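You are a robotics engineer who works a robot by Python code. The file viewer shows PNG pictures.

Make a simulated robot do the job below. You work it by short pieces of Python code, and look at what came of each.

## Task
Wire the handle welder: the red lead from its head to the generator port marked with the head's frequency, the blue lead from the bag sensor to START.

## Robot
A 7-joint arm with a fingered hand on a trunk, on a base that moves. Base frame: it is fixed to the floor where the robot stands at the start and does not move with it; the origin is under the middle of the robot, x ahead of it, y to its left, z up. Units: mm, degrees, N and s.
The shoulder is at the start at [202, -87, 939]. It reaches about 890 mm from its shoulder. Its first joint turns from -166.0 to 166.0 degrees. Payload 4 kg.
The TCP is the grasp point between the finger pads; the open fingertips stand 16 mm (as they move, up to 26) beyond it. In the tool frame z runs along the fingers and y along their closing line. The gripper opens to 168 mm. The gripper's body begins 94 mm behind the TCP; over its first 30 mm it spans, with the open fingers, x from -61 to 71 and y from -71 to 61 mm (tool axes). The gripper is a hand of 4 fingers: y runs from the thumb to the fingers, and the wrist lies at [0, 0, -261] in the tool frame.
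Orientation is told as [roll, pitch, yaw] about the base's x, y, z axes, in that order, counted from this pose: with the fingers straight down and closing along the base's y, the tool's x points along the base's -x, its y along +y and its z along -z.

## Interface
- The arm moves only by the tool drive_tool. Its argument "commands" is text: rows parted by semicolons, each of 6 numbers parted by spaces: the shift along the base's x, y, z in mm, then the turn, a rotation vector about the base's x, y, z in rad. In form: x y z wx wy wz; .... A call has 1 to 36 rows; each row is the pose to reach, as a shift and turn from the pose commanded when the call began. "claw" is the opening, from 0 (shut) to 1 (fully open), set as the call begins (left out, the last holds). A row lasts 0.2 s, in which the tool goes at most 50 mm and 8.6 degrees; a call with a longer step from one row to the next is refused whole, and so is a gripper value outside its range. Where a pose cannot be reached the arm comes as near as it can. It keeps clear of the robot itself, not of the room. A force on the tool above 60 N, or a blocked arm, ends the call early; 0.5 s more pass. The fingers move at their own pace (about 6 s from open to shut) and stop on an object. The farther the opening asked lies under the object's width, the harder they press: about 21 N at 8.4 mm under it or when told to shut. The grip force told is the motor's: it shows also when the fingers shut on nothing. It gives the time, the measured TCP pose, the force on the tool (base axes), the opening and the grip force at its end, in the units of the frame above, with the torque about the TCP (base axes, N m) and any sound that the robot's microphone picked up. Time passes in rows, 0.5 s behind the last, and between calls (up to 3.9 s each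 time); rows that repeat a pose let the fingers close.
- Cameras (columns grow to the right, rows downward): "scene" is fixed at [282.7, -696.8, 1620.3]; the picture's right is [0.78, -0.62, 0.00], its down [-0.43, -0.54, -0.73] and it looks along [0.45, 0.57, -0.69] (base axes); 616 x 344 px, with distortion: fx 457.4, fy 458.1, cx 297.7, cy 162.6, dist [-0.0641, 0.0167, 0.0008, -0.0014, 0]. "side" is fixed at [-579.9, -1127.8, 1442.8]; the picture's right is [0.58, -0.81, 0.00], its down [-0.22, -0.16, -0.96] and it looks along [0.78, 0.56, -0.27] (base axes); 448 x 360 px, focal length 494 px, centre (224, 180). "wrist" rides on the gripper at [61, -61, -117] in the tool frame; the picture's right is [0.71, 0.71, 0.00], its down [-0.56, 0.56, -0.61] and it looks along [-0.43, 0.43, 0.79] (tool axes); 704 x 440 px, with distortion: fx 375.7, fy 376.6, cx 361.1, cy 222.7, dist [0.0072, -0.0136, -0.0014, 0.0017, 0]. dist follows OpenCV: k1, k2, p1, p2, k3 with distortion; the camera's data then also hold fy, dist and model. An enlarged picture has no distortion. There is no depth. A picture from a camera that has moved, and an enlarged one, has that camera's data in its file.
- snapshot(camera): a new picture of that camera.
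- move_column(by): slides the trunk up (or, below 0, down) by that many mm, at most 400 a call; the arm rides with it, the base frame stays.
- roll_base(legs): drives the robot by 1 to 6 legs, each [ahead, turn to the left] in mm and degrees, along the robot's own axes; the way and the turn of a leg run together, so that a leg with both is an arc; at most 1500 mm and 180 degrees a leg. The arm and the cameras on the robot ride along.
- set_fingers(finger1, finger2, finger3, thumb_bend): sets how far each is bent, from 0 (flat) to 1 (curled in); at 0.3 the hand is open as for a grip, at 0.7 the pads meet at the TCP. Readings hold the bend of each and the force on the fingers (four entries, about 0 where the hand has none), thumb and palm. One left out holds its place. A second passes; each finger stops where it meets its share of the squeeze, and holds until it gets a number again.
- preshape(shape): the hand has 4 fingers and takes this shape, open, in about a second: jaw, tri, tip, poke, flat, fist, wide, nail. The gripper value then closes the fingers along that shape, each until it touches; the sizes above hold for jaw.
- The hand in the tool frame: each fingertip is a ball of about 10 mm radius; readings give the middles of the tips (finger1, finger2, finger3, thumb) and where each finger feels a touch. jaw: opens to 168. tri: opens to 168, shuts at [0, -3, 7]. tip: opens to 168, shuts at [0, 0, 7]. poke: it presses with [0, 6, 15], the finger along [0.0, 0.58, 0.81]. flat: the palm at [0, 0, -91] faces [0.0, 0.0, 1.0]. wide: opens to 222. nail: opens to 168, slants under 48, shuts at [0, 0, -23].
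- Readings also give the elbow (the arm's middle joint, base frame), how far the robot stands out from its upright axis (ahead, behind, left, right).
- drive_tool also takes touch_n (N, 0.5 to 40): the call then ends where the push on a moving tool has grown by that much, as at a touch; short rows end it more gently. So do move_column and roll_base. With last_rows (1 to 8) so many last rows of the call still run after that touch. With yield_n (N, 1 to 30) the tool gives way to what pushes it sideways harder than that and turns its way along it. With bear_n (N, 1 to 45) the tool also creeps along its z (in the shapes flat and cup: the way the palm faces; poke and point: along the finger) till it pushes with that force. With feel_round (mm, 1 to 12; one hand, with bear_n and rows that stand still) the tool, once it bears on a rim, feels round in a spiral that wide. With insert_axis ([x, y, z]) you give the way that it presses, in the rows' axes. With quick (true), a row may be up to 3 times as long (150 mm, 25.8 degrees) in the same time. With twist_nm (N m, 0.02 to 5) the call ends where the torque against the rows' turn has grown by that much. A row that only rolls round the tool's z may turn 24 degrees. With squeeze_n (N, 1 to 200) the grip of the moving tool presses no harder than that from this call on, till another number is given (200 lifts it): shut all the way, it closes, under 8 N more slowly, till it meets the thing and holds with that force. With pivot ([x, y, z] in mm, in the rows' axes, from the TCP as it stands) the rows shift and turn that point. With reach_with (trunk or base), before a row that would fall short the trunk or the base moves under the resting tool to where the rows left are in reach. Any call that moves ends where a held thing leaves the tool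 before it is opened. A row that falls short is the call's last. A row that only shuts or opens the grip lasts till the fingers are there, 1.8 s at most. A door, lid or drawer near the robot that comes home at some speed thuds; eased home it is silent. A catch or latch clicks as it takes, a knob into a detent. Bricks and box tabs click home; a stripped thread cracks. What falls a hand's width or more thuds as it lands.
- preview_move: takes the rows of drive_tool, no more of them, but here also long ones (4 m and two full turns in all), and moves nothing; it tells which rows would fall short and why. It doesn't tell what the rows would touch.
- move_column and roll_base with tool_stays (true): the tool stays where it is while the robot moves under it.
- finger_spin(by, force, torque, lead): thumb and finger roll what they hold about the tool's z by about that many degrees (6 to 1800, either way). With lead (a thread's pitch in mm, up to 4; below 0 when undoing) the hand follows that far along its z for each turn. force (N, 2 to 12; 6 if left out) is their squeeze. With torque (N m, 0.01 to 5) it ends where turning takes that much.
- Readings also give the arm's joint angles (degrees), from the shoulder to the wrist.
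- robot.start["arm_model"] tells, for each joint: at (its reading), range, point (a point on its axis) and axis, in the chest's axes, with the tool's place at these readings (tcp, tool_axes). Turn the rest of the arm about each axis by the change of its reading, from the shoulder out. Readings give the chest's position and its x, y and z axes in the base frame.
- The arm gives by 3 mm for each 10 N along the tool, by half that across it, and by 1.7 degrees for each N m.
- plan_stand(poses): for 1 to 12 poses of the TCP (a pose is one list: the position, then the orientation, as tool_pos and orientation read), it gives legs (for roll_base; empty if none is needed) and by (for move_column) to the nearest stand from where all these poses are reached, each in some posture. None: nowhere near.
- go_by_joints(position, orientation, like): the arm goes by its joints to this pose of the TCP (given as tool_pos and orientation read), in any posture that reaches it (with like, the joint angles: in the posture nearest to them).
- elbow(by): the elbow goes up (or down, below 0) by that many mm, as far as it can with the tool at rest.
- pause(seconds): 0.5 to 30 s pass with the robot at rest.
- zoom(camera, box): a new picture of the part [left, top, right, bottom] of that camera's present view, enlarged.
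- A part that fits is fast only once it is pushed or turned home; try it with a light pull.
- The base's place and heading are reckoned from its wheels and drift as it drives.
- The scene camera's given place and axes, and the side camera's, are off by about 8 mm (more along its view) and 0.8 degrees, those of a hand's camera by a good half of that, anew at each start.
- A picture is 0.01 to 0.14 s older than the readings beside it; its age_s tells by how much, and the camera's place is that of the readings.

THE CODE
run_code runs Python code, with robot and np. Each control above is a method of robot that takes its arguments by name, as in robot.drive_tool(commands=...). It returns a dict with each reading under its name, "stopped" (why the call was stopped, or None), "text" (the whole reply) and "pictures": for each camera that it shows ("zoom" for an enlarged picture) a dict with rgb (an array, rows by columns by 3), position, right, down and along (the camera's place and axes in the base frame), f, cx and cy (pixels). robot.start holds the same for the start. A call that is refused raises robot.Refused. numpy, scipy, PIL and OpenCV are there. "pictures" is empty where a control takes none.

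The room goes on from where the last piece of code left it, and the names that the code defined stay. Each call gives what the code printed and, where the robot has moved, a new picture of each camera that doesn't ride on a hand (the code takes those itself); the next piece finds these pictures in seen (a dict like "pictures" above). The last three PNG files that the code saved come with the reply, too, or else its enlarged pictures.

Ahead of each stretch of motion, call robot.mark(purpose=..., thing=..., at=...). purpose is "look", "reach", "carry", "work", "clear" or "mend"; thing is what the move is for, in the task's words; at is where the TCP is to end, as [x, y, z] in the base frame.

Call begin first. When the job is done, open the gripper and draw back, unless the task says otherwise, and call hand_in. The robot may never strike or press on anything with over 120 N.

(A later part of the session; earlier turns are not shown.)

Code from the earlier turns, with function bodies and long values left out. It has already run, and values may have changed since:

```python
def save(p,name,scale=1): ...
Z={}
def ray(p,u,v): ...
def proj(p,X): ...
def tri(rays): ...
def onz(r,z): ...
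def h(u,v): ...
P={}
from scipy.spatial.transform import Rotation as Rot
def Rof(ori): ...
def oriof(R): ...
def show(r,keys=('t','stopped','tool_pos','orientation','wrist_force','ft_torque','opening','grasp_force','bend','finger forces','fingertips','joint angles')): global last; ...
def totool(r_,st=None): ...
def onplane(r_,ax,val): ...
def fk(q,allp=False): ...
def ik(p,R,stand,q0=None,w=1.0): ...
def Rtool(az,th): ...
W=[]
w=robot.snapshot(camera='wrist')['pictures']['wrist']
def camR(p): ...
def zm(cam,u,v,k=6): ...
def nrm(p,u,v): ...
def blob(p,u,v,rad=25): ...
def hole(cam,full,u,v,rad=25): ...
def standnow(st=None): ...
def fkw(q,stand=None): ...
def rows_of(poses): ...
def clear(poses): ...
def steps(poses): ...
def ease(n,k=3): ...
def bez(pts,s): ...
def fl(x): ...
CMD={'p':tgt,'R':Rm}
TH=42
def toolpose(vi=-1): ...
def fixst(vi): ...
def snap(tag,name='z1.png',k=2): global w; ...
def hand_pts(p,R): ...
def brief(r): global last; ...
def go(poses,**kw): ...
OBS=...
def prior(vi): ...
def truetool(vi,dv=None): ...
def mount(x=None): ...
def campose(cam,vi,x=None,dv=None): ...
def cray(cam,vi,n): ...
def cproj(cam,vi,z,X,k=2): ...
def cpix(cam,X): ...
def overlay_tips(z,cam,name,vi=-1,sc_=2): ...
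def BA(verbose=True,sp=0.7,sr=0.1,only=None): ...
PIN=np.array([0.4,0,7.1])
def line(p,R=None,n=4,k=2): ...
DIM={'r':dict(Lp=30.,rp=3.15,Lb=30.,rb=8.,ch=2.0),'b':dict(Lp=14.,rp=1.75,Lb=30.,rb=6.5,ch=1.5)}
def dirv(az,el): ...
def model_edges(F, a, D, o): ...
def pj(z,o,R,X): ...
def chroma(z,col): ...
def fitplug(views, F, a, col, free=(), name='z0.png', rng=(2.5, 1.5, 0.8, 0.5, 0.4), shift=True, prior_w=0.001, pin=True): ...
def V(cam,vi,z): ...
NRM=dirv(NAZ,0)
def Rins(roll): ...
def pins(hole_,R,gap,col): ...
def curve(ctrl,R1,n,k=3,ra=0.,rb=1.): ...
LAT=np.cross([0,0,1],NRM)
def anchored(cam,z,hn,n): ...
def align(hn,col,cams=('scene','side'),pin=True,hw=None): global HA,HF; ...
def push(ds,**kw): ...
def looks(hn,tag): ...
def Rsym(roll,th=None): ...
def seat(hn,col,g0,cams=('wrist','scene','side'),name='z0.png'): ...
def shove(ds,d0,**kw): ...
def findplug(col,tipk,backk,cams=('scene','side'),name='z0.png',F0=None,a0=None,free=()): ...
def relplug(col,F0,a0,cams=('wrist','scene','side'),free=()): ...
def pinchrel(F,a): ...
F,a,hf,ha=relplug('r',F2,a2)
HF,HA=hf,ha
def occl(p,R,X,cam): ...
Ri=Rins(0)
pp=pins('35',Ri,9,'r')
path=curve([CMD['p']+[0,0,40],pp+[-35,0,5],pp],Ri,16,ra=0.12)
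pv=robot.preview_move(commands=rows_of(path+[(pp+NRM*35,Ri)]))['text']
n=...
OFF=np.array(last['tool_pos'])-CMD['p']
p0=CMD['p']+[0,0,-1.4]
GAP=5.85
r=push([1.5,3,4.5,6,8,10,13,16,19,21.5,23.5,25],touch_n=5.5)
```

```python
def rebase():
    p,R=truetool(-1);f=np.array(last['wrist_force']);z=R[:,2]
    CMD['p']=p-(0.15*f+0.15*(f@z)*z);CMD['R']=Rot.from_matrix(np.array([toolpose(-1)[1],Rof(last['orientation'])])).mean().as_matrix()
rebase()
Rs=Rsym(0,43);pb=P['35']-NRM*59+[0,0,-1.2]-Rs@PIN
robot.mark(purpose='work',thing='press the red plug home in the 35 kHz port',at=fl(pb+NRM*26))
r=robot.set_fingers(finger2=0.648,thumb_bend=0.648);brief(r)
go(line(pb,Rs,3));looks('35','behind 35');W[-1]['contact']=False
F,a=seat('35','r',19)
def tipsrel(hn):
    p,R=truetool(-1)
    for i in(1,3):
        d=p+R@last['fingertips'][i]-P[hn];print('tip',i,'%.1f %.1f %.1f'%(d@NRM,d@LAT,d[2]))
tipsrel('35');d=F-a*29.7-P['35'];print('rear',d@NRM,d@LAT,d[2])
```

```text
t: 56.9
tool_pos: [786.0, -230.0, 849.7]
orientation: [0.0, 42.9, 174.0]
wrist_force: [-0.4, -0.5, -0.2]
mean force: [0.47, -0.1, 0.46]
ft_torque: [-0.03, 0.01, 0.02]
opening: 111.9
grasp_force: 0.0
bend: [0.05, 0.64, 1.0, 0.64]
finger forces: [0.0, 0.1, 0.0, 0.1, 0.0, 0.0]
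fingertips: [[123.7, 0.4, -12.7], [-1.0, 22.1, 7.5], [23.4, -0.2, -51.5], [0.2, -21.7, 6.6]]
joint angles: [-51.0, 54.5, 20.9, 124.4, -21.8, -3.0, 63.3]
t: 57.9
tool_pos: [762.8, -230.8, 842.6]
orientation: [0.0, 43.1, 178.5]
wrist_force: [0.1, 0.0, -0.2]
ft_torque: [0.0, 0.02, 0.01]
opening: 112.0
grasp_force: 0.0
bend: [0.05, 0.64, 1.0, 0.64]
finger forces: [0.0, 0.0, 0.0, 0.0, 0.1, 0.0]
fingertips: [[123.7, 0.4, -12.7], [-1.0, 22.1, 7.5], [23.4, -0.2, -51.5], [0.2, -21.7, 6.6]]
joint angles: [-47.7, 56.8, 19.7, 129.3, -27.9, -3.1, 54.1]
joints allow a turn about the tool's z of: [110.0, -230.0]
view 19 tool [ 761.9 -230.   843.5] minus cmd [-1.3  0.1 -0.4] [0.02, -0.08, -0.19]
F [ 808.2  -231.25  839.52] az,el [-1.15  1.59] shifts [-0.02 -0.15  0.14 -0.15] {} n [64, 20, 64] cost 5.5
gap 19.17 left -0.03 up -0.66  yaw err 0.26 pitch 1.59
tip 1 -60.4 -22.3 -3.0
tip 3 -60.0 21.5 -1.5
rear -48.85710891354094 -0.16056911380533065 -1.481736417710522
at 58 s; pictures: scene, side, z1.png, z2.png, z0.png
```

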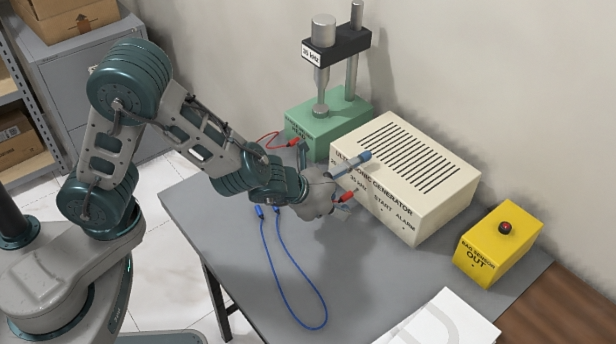

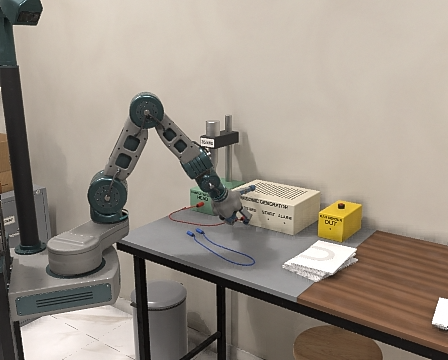

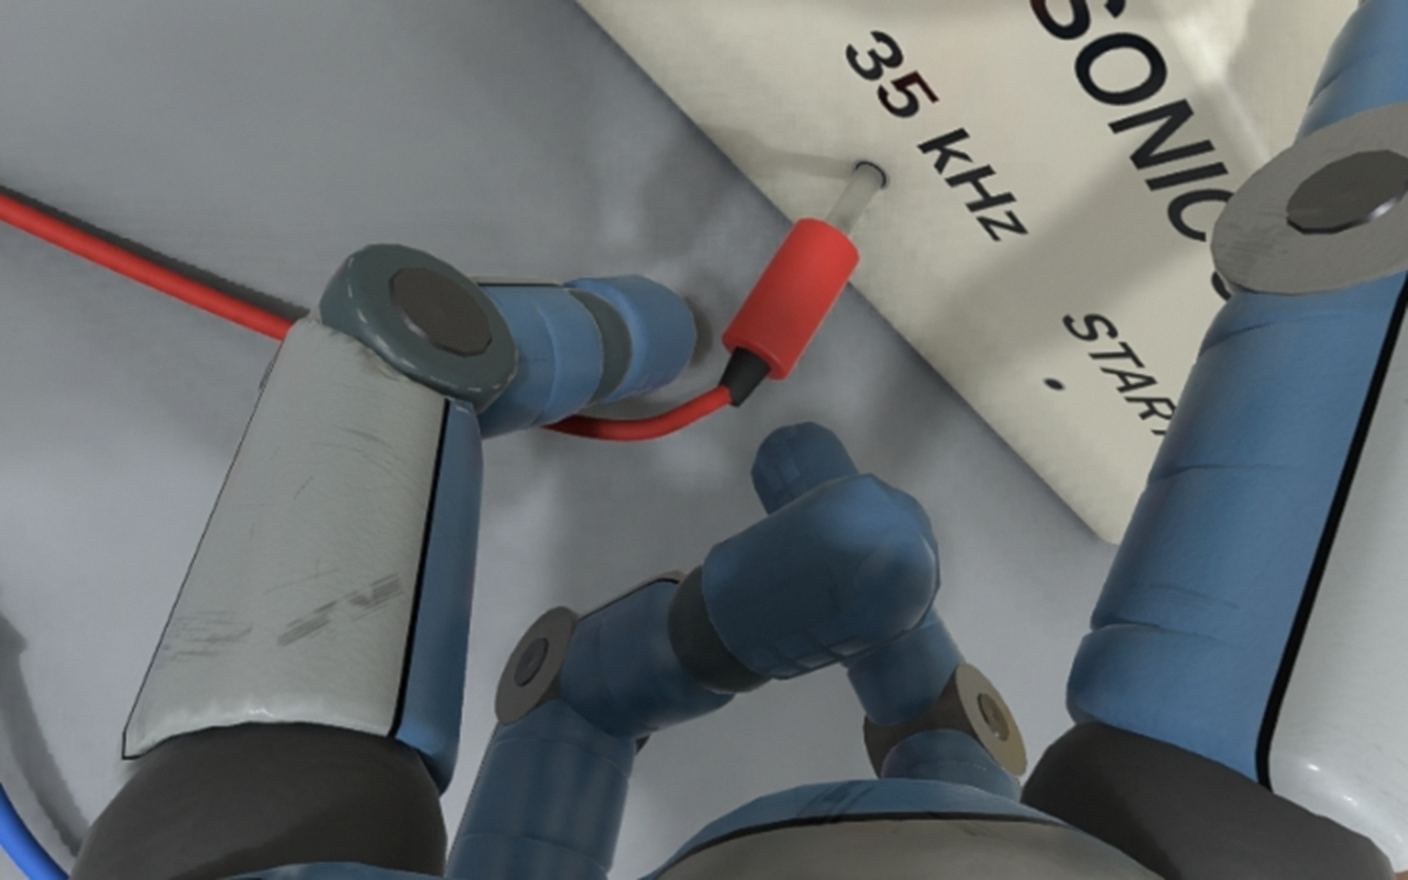

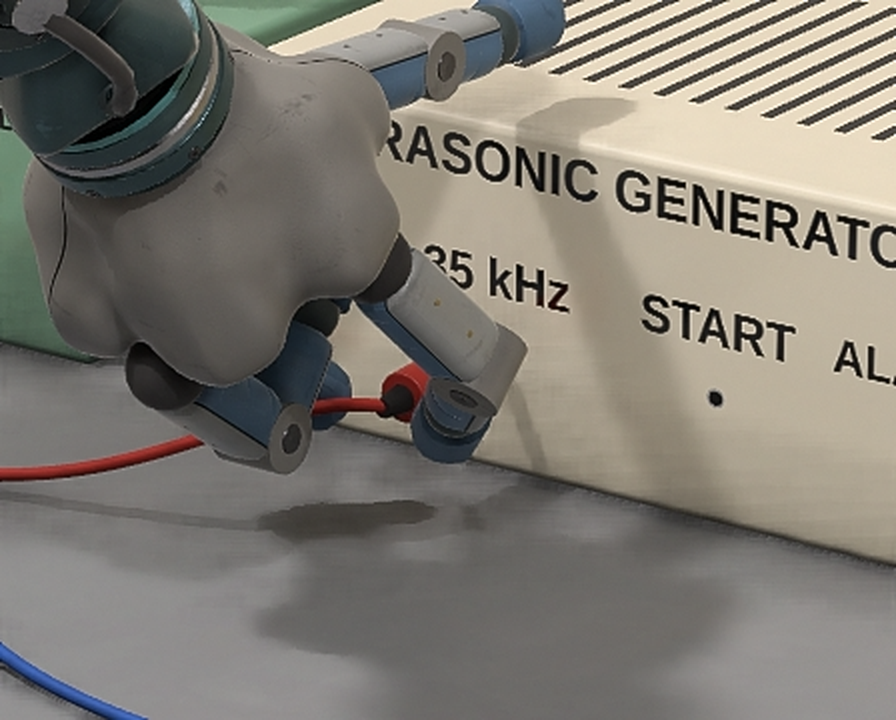

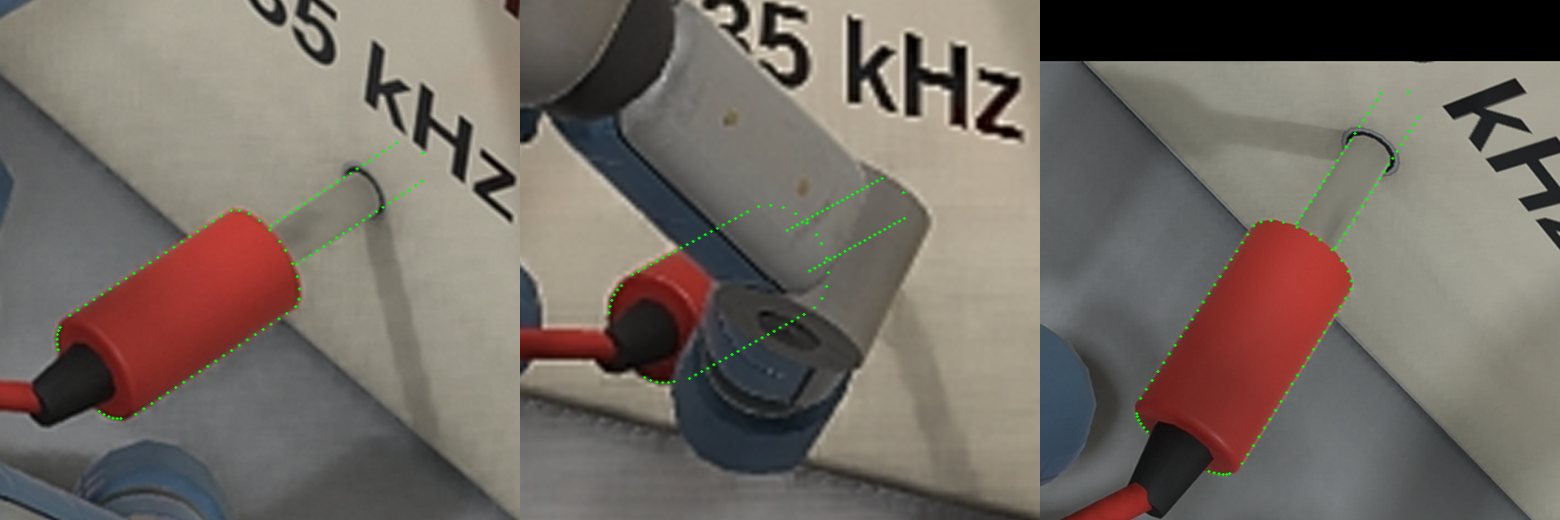

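```python
r=robot.set_fingers(finger2=0.695,thumb_bend=0.695);brief(r)
OFF=np.array(last['tool_pos'])-CMD['p'];p0=CMD['p']+[0,0.3,1.0];GAP=0
r=push([2,4,7,10,13,16,19,22,25,28,30,32,33.3,34.3],touch_n=25)
looks('35','pushed 35')
F,a=seat('35','r',max(0,28-(np.array(r['tool_pos'])-OFF-p0)@NRM),cams=('wrist','scene'))
```

```text
t: 59.2
tool_pos: [762.6, -230.9, 842.8]
orientation: [0.0, 43.1, 178.4]
wrist_force: [-1.3, 0.1, -0.2]
mean force: [-0.06, 0.0, 0.05]
ft_torque: [-0.03, -0.01, -0.02]
opening: 111.0
grasp_force: 1.2
bend: [0.05, 0.69, 1.0, 0.69]
finger forces: [0.0, 1.5, 0.0, 0.0, 0.1, 0.0]
fingertips: [[123.7, 0.4, -12.7], [0.0, 12.2, 6.8], [23.4, -0.2, -51.5], [0.8, -13.1, 7.0]]
touch: [-, [0.9, 4.0, 7.7], -, -]
joint angles: [-47.7, 56.8, 19.7, 129.3, -27.9, -3.0, 54.1]
t: 62.6
tool_pos: [789.1, -230.5, 844.8]
orientation: [-0.2, 42.6, 178.2]
wrist_force: [-17.0, 0.2, 0.9]
ft_torque: [-0.01, 0.06, 0.06]
opening: 110.5
grasp_force: 8.9
bend: [0.05, 0.69, 1.0, 0.69]
finger forces: [0.0, 8.4, 0.0, 0.1, 9.1, 0.0]
fingertips: [[123.7, 0.4, -12.7], [-0.1, 12.8, 5.9], [23.4, -0.2, -51.5], [-0.2, -12.2, 6.1]]
touch: [-, [3.5, 7.3, 9.7], -, [4.1, -7.2, 9.4]]
joint angles: [-48.1, 53.0, 22.9, 122.9, -25.2, -1.2, 58.9]
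joints allow a turn about the tool's z of: [110.0, -240.0]
heard: snap
depth by reading 26.48953239312443
view 20 tool [ 788.8 -229.7  843.3] minus cmd [-8.7  0.9 -1.6] [0.15, 0.35, -0.18]
F [ 827.67 -231.7   840.14] az,el [-1.07  0.74] shifts [ 0.34 -0.1 ] {} n [46, 48] cost 4.5
gap -0.31 left -0.00 up -0.04  yaw err 0.34 pitch 0.74
at 63 s; pictures: scene, side, z1.png, z2.png, z0.png
```

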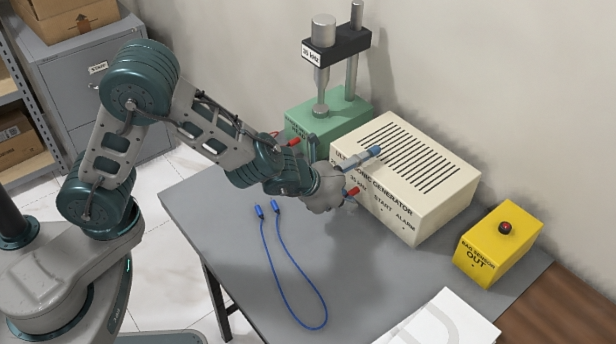

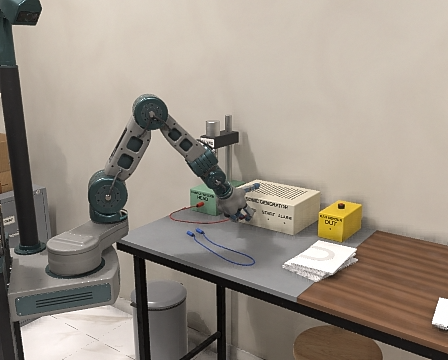

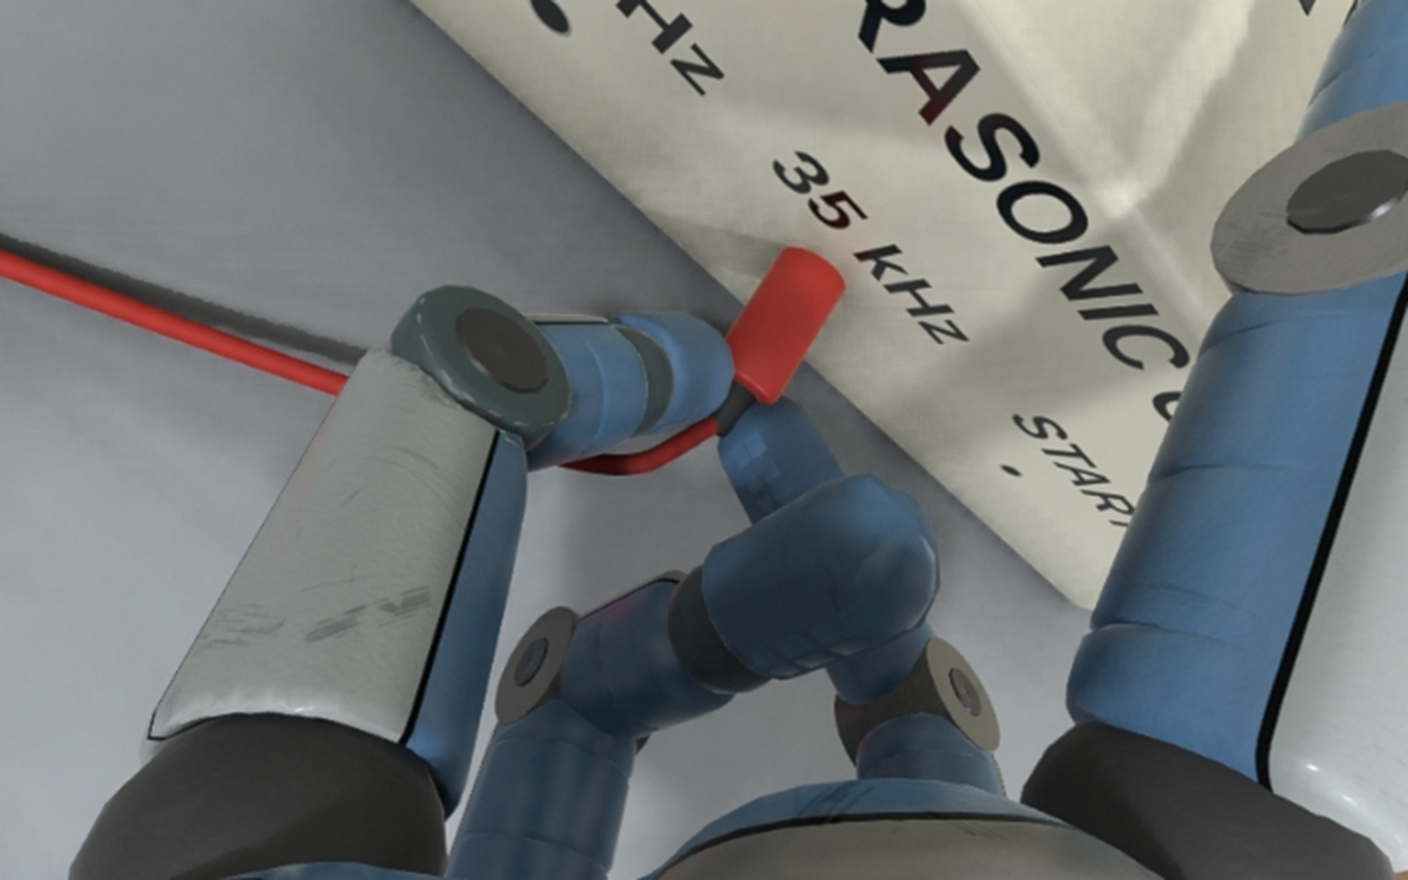

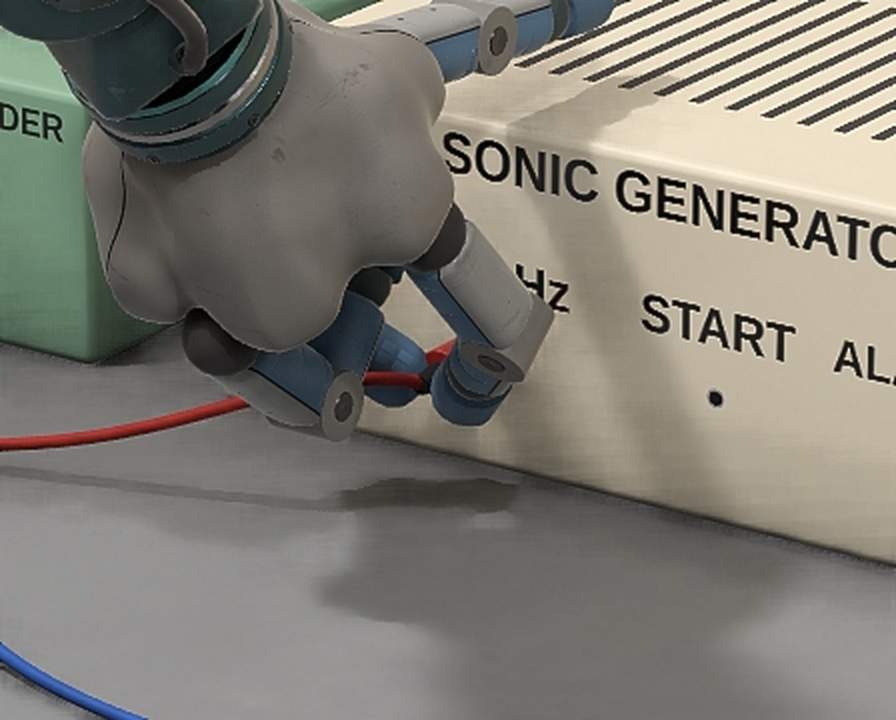

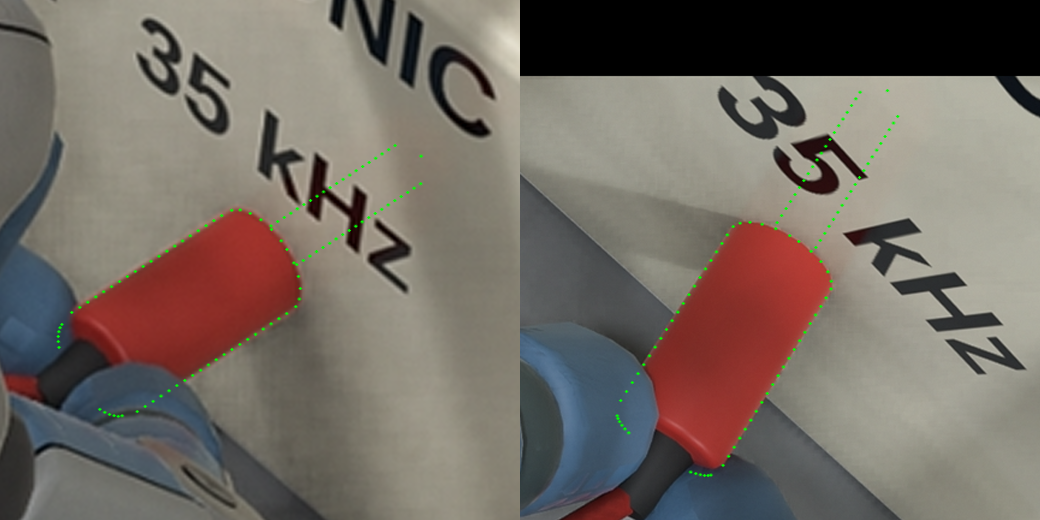

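```python
a0=P['b2tip']-P['b2back'];a0/=np.linalg.norm(a0)
FB2,aB2=fitplug([V('wrist',1,Z['w1_blue']),V('scene',0,Z['sc_plug']),V('side',0,Z['sd_a'])],P['b2tip']-14*a0,a0,'b',free=('rb','Lb','rp'),name='z0.png')
print('pin',(P['b2tip']-FB2)@aB2)
a0=P['b1tip']-P['b1back'];a0/=np.linalg.norm(a0)
FB1,aB1=fitplug([V('wrist',1,Z['w1_blue']),V('scene',0,Z['sc_plug']),V('side',0,zm('side',*cpix('side',P['b1tip']),6))],P['b1tip']-14*a0,a0,'b',free=('rb','Lb'),name='z1.png')
print('paper',tri([cray('wrist',2,nrm(W[2]['p'],*h(968,28))),cray('scene',0,nrm(Z['sc_sens'],*h(268,586))),cray('side',0,nrm(Z['sd_b'],*h(477,525)))]))
az=np.degrees(np.arctan2(aB1[1],aB1[0]));Rg=Rtool(az,TH);ax=dirv(az,0)
G=FB1-ax*18-Rg@PIN;G[2]=817.8;pre=G+[0,0,26];print(az,G)
back=CMD['p']-NRM*11
sv=dict(CMD);CMD['p']=back
path=[(sv['p']-NRM*5,sv['R']),(back,sv['R'])]+curve([back+[-12,0,75],pre+[15,-15,70],pre],Rg,15,ra=0.12,rb=0.95)
CMD.update(sv)
print(steps(path),clear(path[1:]))
print(robot.preview_move(commands=rows_of(path+[(G,Rg)]))['text'])
```

```text
F [ 635.97 -102.48  807.34] az,el [73.04  0.91] shifts [ 0.18 -0.19  0.13 -0.09] {'rb': np.float64(6.33), 'Lb': np.float64(29.83), 'rp': np.float64(1.68)} n [78, 90, 68] cost 11.2
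pin 13.881515738924598
F [ 672.86 -113.86  807.23] az,el [73.24  0.79] shifts [ 0.23 -0.17  0.12 -0.13] {'rb': np.float64(6.3), 'Lb': np.float64(29.82)} n [52, 84, 70] cost 7.3
paper (array([ 795.1, -512.6,  819.3]), [0.7, 0.2, 0.8])
73.23806046203639 [ 666.2 -135.9  817.8]
(np.float64(16.076081241861246), np.float64(6.9186736349843745)) {'gen': (19, 0), 'headbase': (104, 7), 'block': (112, 0), 'horn': (123, 0), 'sens': (205, 6), 'btn': (260, 6), 'paper': (200, 6), 'table': (28, 4)}
every row is in reach
fingertips at the last pose, as now bent (base frame): [[689.0, -56.0, 910.0], [678.0, -136.0, 813.0], [660.0, -153.0, 872.0], [655.0, -129.0, 813.0]]
at 63 s; pictures: scene, side, z0.png, z1.png
```

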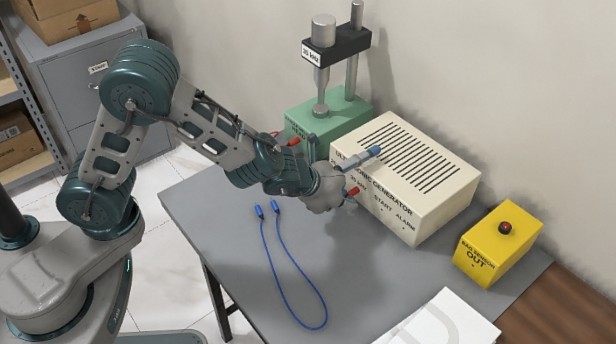

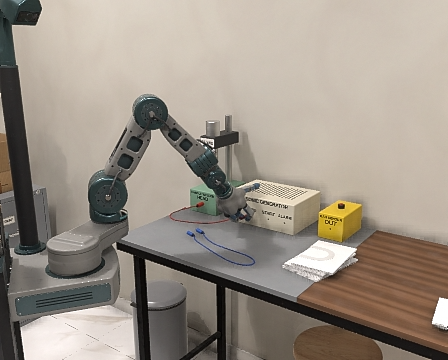

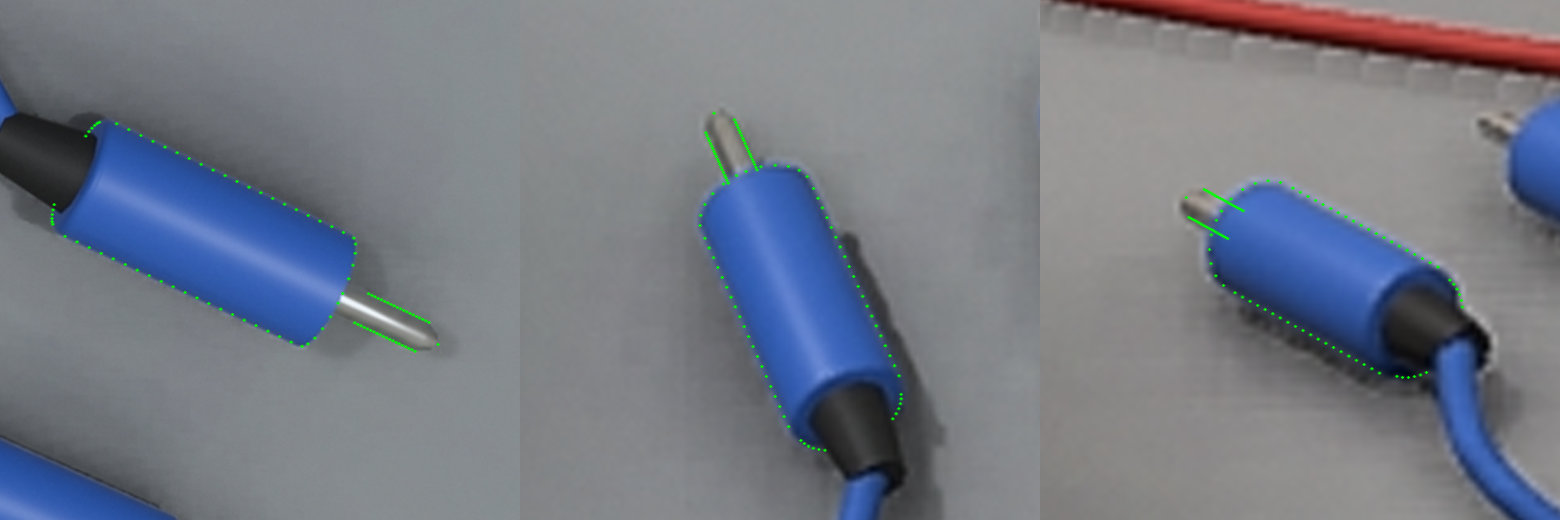

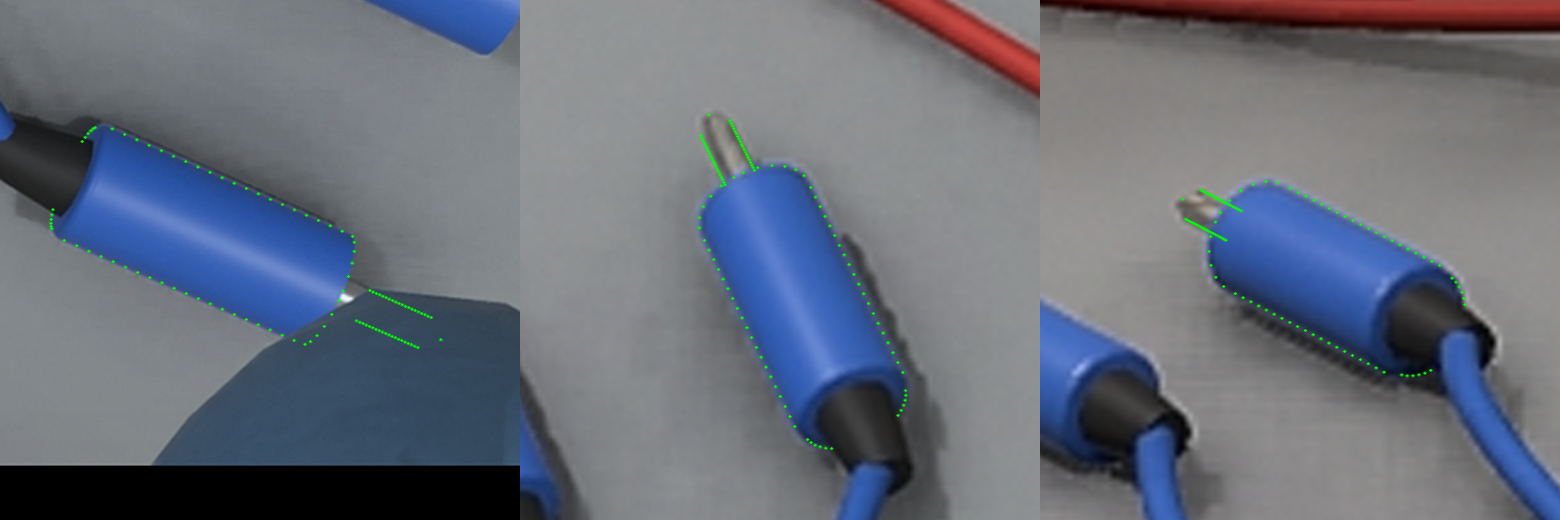

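```python
DIM['b'].update(rb=6.3,Lb=29.7,rp=1.7)
robot.mark(purpose='clear',thing='red plug in the 35 kHz port',at=fl(back))
robot.drive_tool(commands=rows_of(path[:2]));CMD['p']=back.copy()
robot.mark(purpose='reach',thing='blue lead plug',at=fl(G))
r=robot.set_fingers(finger2=0.654,thumb_bend=0.654)
go(path[2:]);snap('pre B1')
F,a,hf,ha=relplug('b',FB1,aB1,cams=('wrist','side'));d=pinchrel(F,a)
```

```text
t: 68.0
tool_pos: [665.8, -136.7, 843.5]
orientation: [-0.2, 42.2, -107.0]
wrist_force: [-0.1, -0.5, 0.8]
ft_torque: [0.03, 0.03, -0.02]
opening: 111.8
grasp_force: 0.0
bend: [0.05, 0.65, 1.0, 0.64]
finger forces: [0.1, 0.1, 0.0, 0.0, 0.0, 0.0]
fingertips: [[123.7, 0.4, -12.7], [0.1, 19.9, 6.9], [23.4, -0.2, -51.5], [-1.1, -20.2, 6.5]]
joint angles: [-28.6, 41.5, 28.8, 117.7, -53.5, 44.6, 4.0]
joints allow a turn about the tool's z of: [160.0, -170.0]
view 21 tool [ 665.4 -136.5  844.7] minus cmd [-0.8 -0.5  0.9] [0.21, 0.14, -0.25]
F [ 672.8  -114.58  807.31] az,el [73.09  0.57] shifts [ 0.61 -0.11] {} n [51, 61] cost 5.8
pinch rel front: along -18.5 left 0.5 up 31.4 [ 665.8 -136.4  844. ] [ 666.2 -135.9  843.8]
at 68 s; pictures: scene, side, z1.png, z0.png
```

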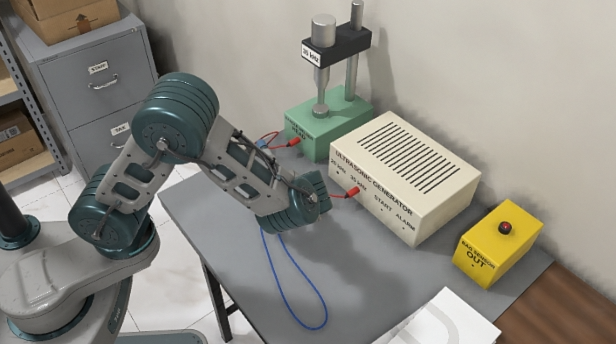

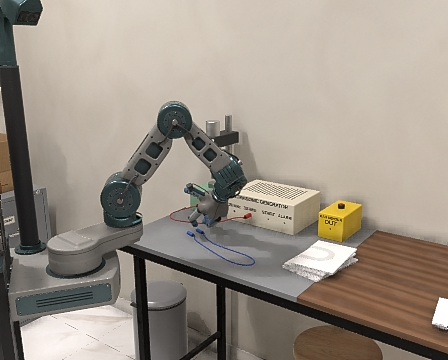

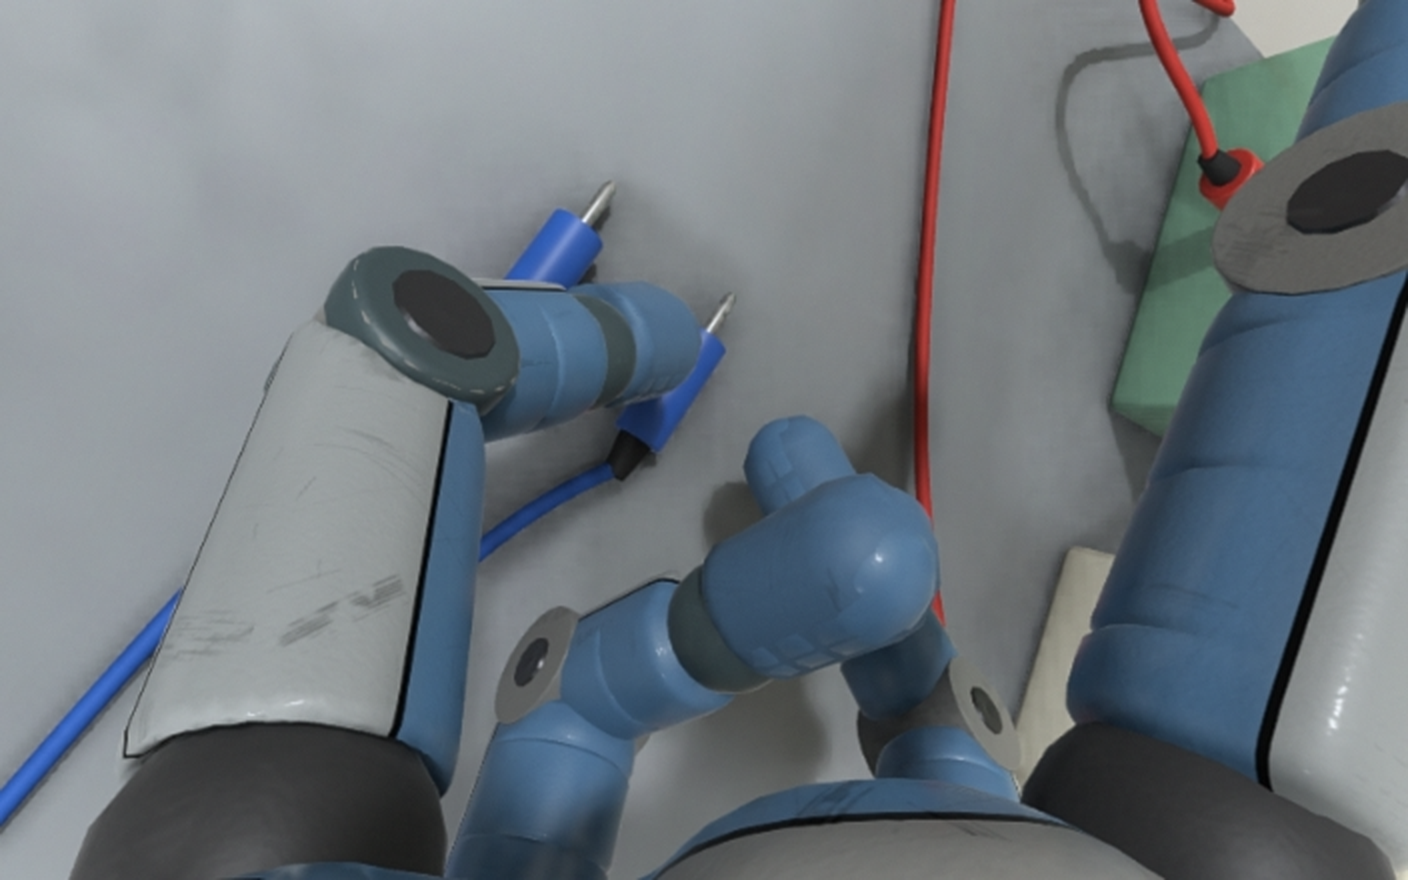

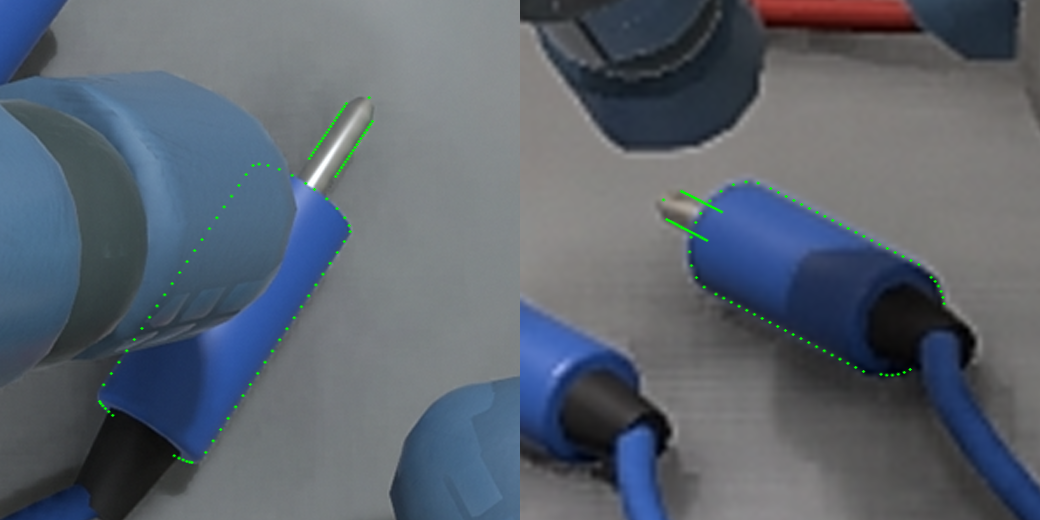

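```python
g=G-np.cross([0,0,1],ax)*0.5;g[2]=817.2
r=go([(g+[0,0,d],Rg) for d in(20,12,6,2,0)],touch_n=3)
snap('down B1')
F,a,hf,ha=relplug('b',FB1,aB1,cams=('wrist','side'));d=pinchrel(F,a)
```

```text
t: 69.6
tool_pos: [665.9, -135.4, 817.3]
orientation: [-0.2, 42.2, -107.0]
wrist_force: [0.0, -0.4, 0.0]
ft_torque: [-0.02, 0.03, -0.04]
opening: 111.8
grasp_force: 0.0
bend: [0.05, 0.65, 1.0, 0.64]
finger forces: [0.0, 0.1, 0.0, 0.0, 0.0, 0.1]
fingertips: [[123.7, 0.4, -12.7], [0.1, 19.9, 6.9], [23.4, -0.2, -51.5], [-1.1, -20.2, 6.5]]
joint angles: [-31.5, 44.8, 33.5, 116.7, -50.7, 42.6, -0.3]
joints allow a turn about the tool's z of: [170.0, -170.0]
view 22 tool [ 668.1 -135.7  816. ] minus cmd [ 1.4  0.3 -1.2] [0.22, 0.1, -0.24]
F [ 672.94 -114.93  806.69] az,el [72.96 -0.06] shifts [ 0.16 -0.04] {} n [77, 39] cost 9.8
pinch rel front: along -17.6 left -0.2 up 4.8 [ 666.9 -135.7  816.8] [ 666.7 -136.1  817.2]
at 70 s; pictures: scene, side, z1.png, z0.png
```

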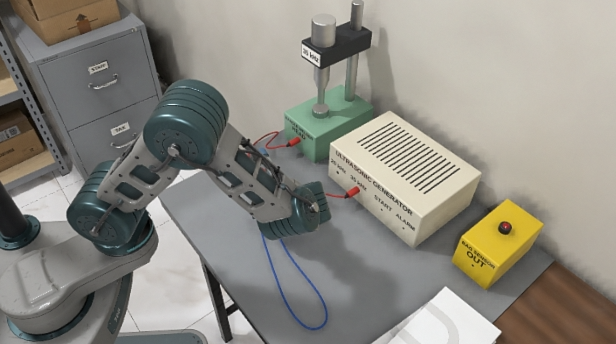

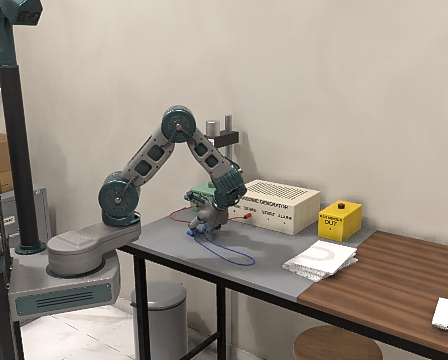

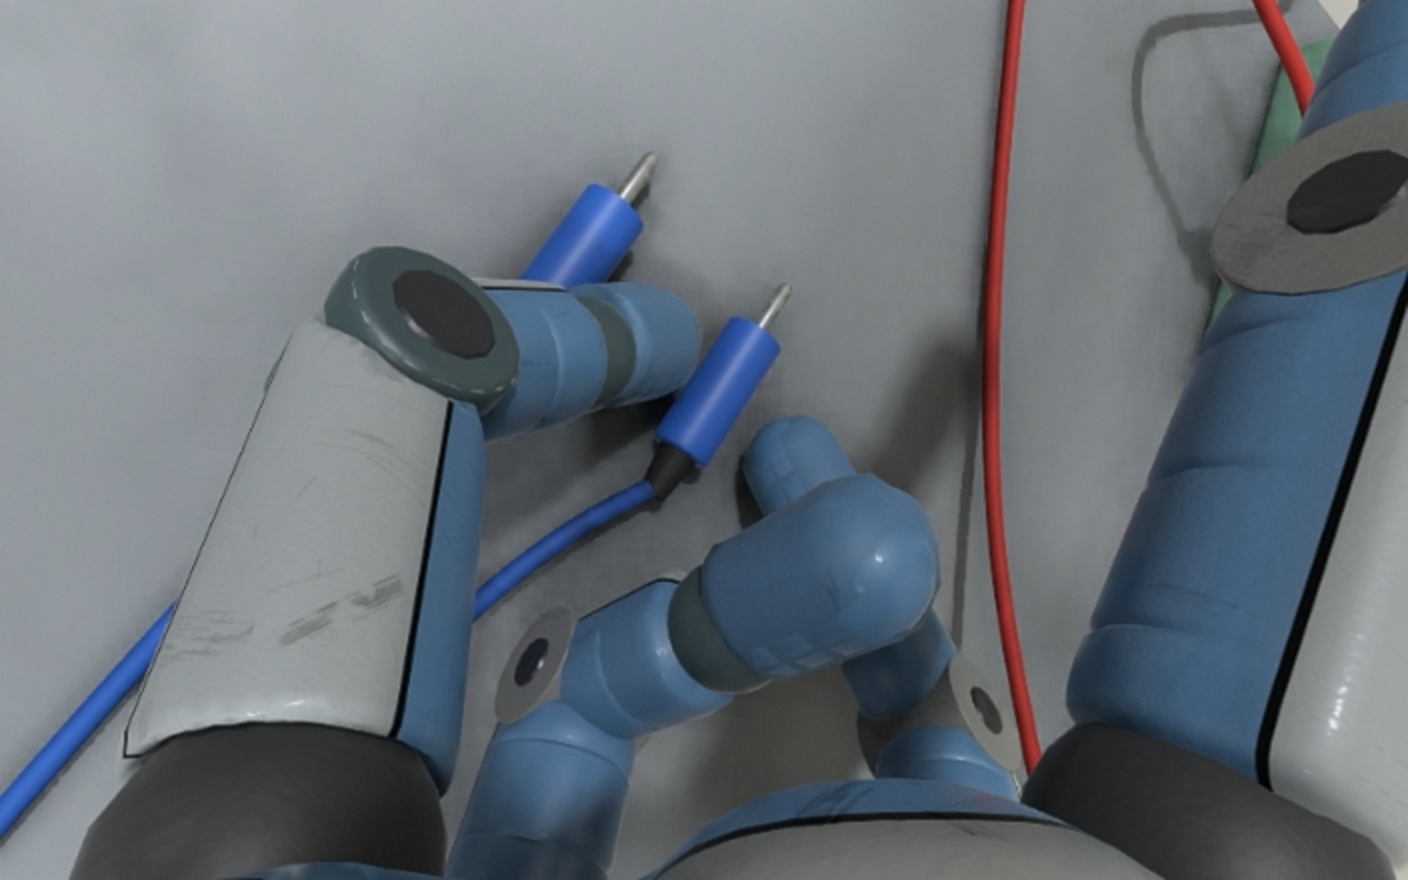

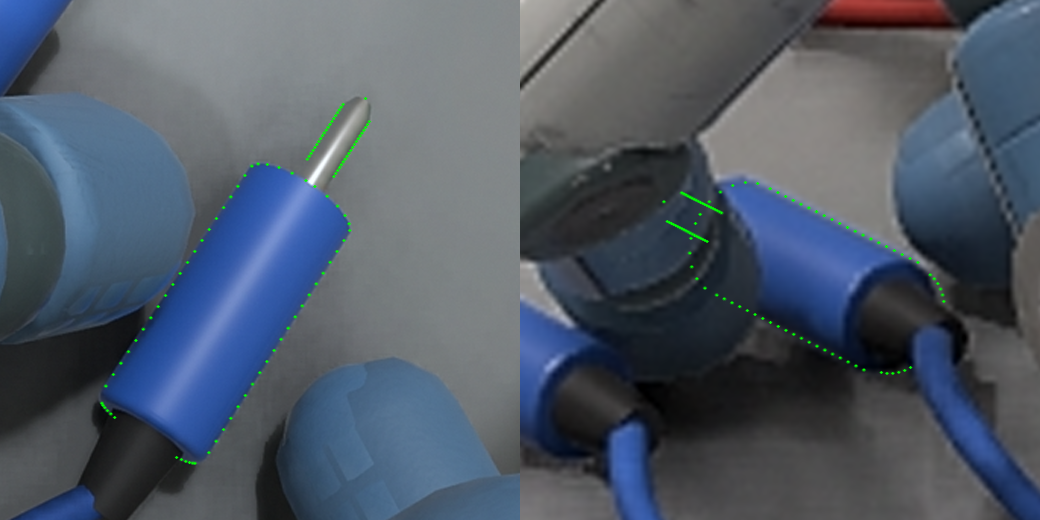

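```python
r=robot.set_fingers(finger2=0.695,thumb_bend=0.695);brief(r)
snap('closed B1');W[-1]['contact']=True
F,a,hf,ha=relplug('b',FB1,aB1,cams=('wrist','side'));d=pinchrel(F,a)
HF,HA=hf,ha
for roll in(-20,-10,0,10,20):
    Ri=Rins(roll);pp=pins('out',Ri,8,'b');print(roll,[(occl(pp,Ri,P['out']-NRM*g_,'scene'),occl(pp,Ri,P['out']-NRM*g_,'side')) for g_ in(8,22,35,50)],clear([(pins('out',Ri,-14,'b'),Ri)])['sens'])
```

```text
t: 70.9
tool_pos: [666.0, -135.8, 817.7]
orientation: [-0.1, 42.2, -107.0]
wrist_force: [0.5, 0.1, 1.1]
mean force: [-0.08, -0.26, 1.8]
ft_torque: [0.03, -0.02, -0.01]
opening: 110.5
grasp_force: 4.2
bend: [0.05, 0.69, 1.0, 0.67]
finger forces: [0.0, 4.4, 0.0, 0.0, 3.8, 0.0]
fingertips: [[123.7, 0.4, -12.7], [-0.1, 12.8, 6.6], [23.4, -0.2, -51.5], [0.5, -12.5, 5.5]]
touch: [-, [-3.0, 7.2, 10.7], -, [-2.2, -6.1, 8.1]]
joint angles: [-31.5, 44.8, 33.4, 116.7, -50.7, 42.6, -0.3]
view 23 tool [ 668.1 -136.1  816.5] minus cmd [ 1.4  0.  -0.7] [0.19, 0.06, -0.3]
F [ 671.78 -114.18  805.21] az,el [79.24  3.88] shifts [-0.13  1.81] {} n [71, 20] cost 15.7
pinch rel front: along -17.5 left -0.0 up 7.5 [ 667.  -135.9  817.1] [ 666.7 -136.1  817.2]
-20 [((9, 34), (-8, 34)), ((-1, 23), (-6, 34)), ((-9, 22), (0, 34)), ((-1, 21), (8, 34))] (3, 5)
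-10 [((7, 2), (-10, 33)), ((-3, 2), (-6, 34)), ((-11, 2), (0, 34)), ((-14, 2), (8, 34))] (3, 5)
0 [((-4, 0), (-8, 32)), ((-10, 0), (-5, 34)), ((-14, 0), (1, 34)), ((-15, 0), (8, 34))] (3, 5)
10 [((-19, 0), (-4, 32)), ((-27, 0), (-3, 34)), ((-32, 0), (1, 34)), ((-34, 0), (8, 34))] (3, 5)
20 [((-23, 0), (0, 33)), ((-32, 0), (-1, 34)), ((-41, 0), (2, 34)), ((-45, 0), (8, 34))] (3, 5)
at 71 s; pictures: scene, side, z1.png, z0.png
```

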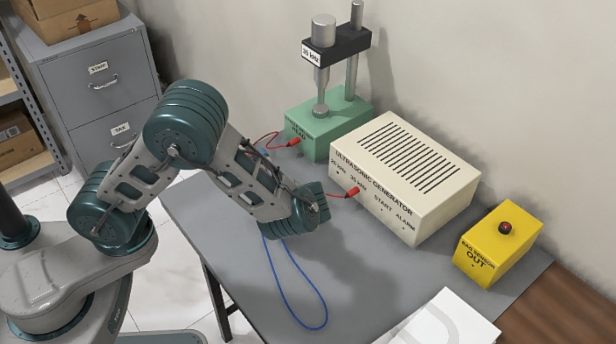

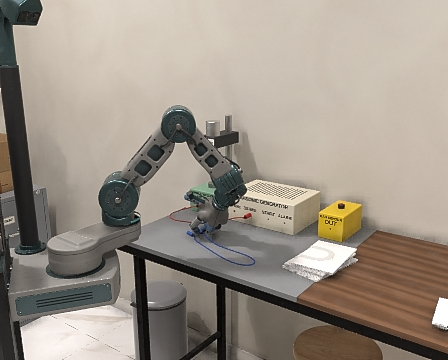

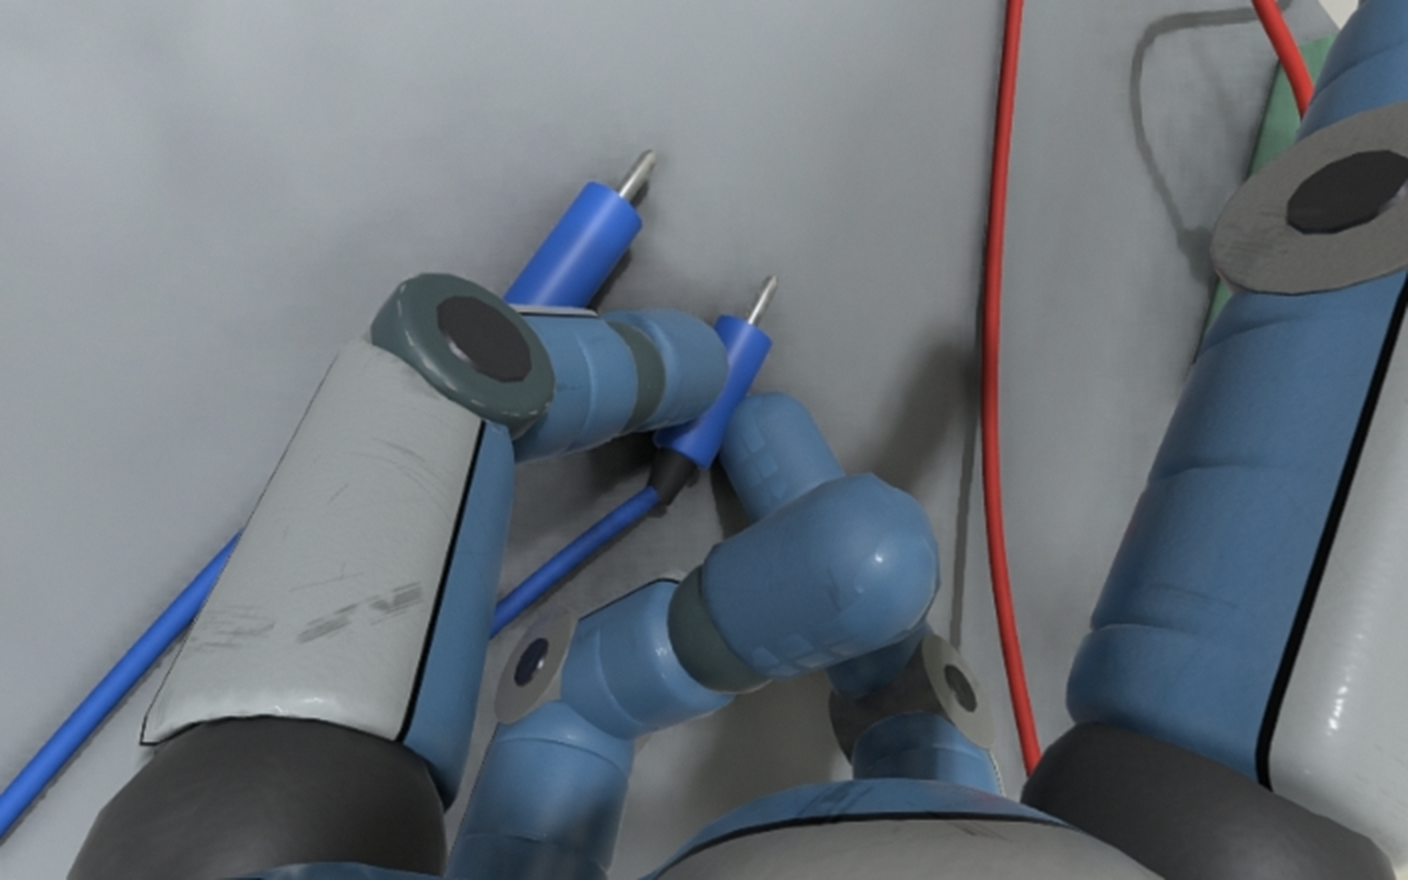

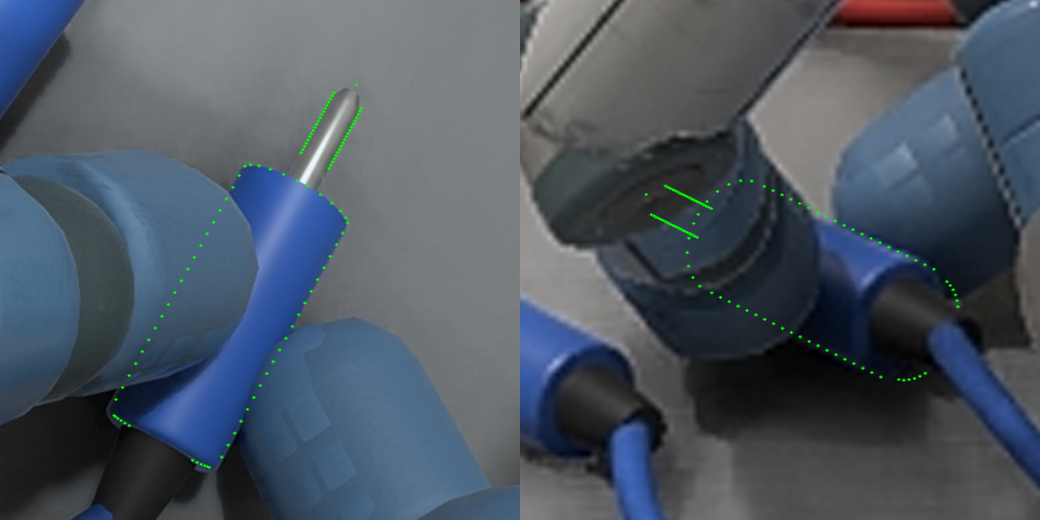

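```python
zw23=zm('wrist',*cpix('wrist',F),3)
tipB=onz(cray('wrist',-1,nrm(w,*h(775.5,276))),806.65);backB=onz(cray('wrist',-1,nrm(w,*h(660,495))),806.65);print(tipB,backB,np.linalg.norm(tipB-backB))
a=(tipB-backB)/np.linalg.norm(tipB-backB);p,R=truetool(-1);HA=R.T@a;HF=R.T@(tipB-14*a-p);print(HF,HA.round(3).tolist())
robot.mark(purpose='carry',thing='blue lead plug to the bag sensor',at=fl(pins('out',Rins(-15),8,'b')))
r=go([(CMD['p']+[0,0,d],Rg) for d in(2,6,12,20)])
snap('lift B1')
Z['sd']=zm('side',*cpix('side',CMD['p']),6);save(Z['sd'],'z2.png',2)
```

```text
[ 673.8 -101.4  806.6] [ 663.2 -152.8  806.6] 52.503426324197136
[ 8.6 -2.3 21.9] [0.738, -0.093, 0.668]
t: 72.3
tool_pos: [664.8, -136.4, 836.5]
orientation: [-0.2, 42.2, -107.0]
wrist_force: [0.1, 0.0, 0.8]
ft_torque: [-0.04, 0.0, 0.01]
opening: 111.2
grasp_force: 0.0
bend: [0.05, 0.69, 1.0, 0.68]
finger forces: [0.0, 0.0, 0.0, 0.1, 0.0, 0.0]
fingertips: [[123.7, 0.4, -12.7], [-0.2, 11.1, 7.5], [23.4, -0.2, -51.5], [0.7, -13.6, 6.8]]
joint angles: [-31.0, 44.7, 30.3, 116.9, -52.8, 44.7, 2.6]
joints allow a turn about the tool's z of: [170.0, -170.0]
stopped in row 4: the held thing left the tool; the commanded pose is now the measured one
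STOPPED stopped in row 4: the held thing left the tool; the commanded pose is now the measured one
view 24 tool [ 665.5 -134.9  836.5] minus cmd [0.7 1.5 0. ] [-0.09, 0.08, -0.1]
at 72 s; pictures: scene, side, z1.png, z2.png
```

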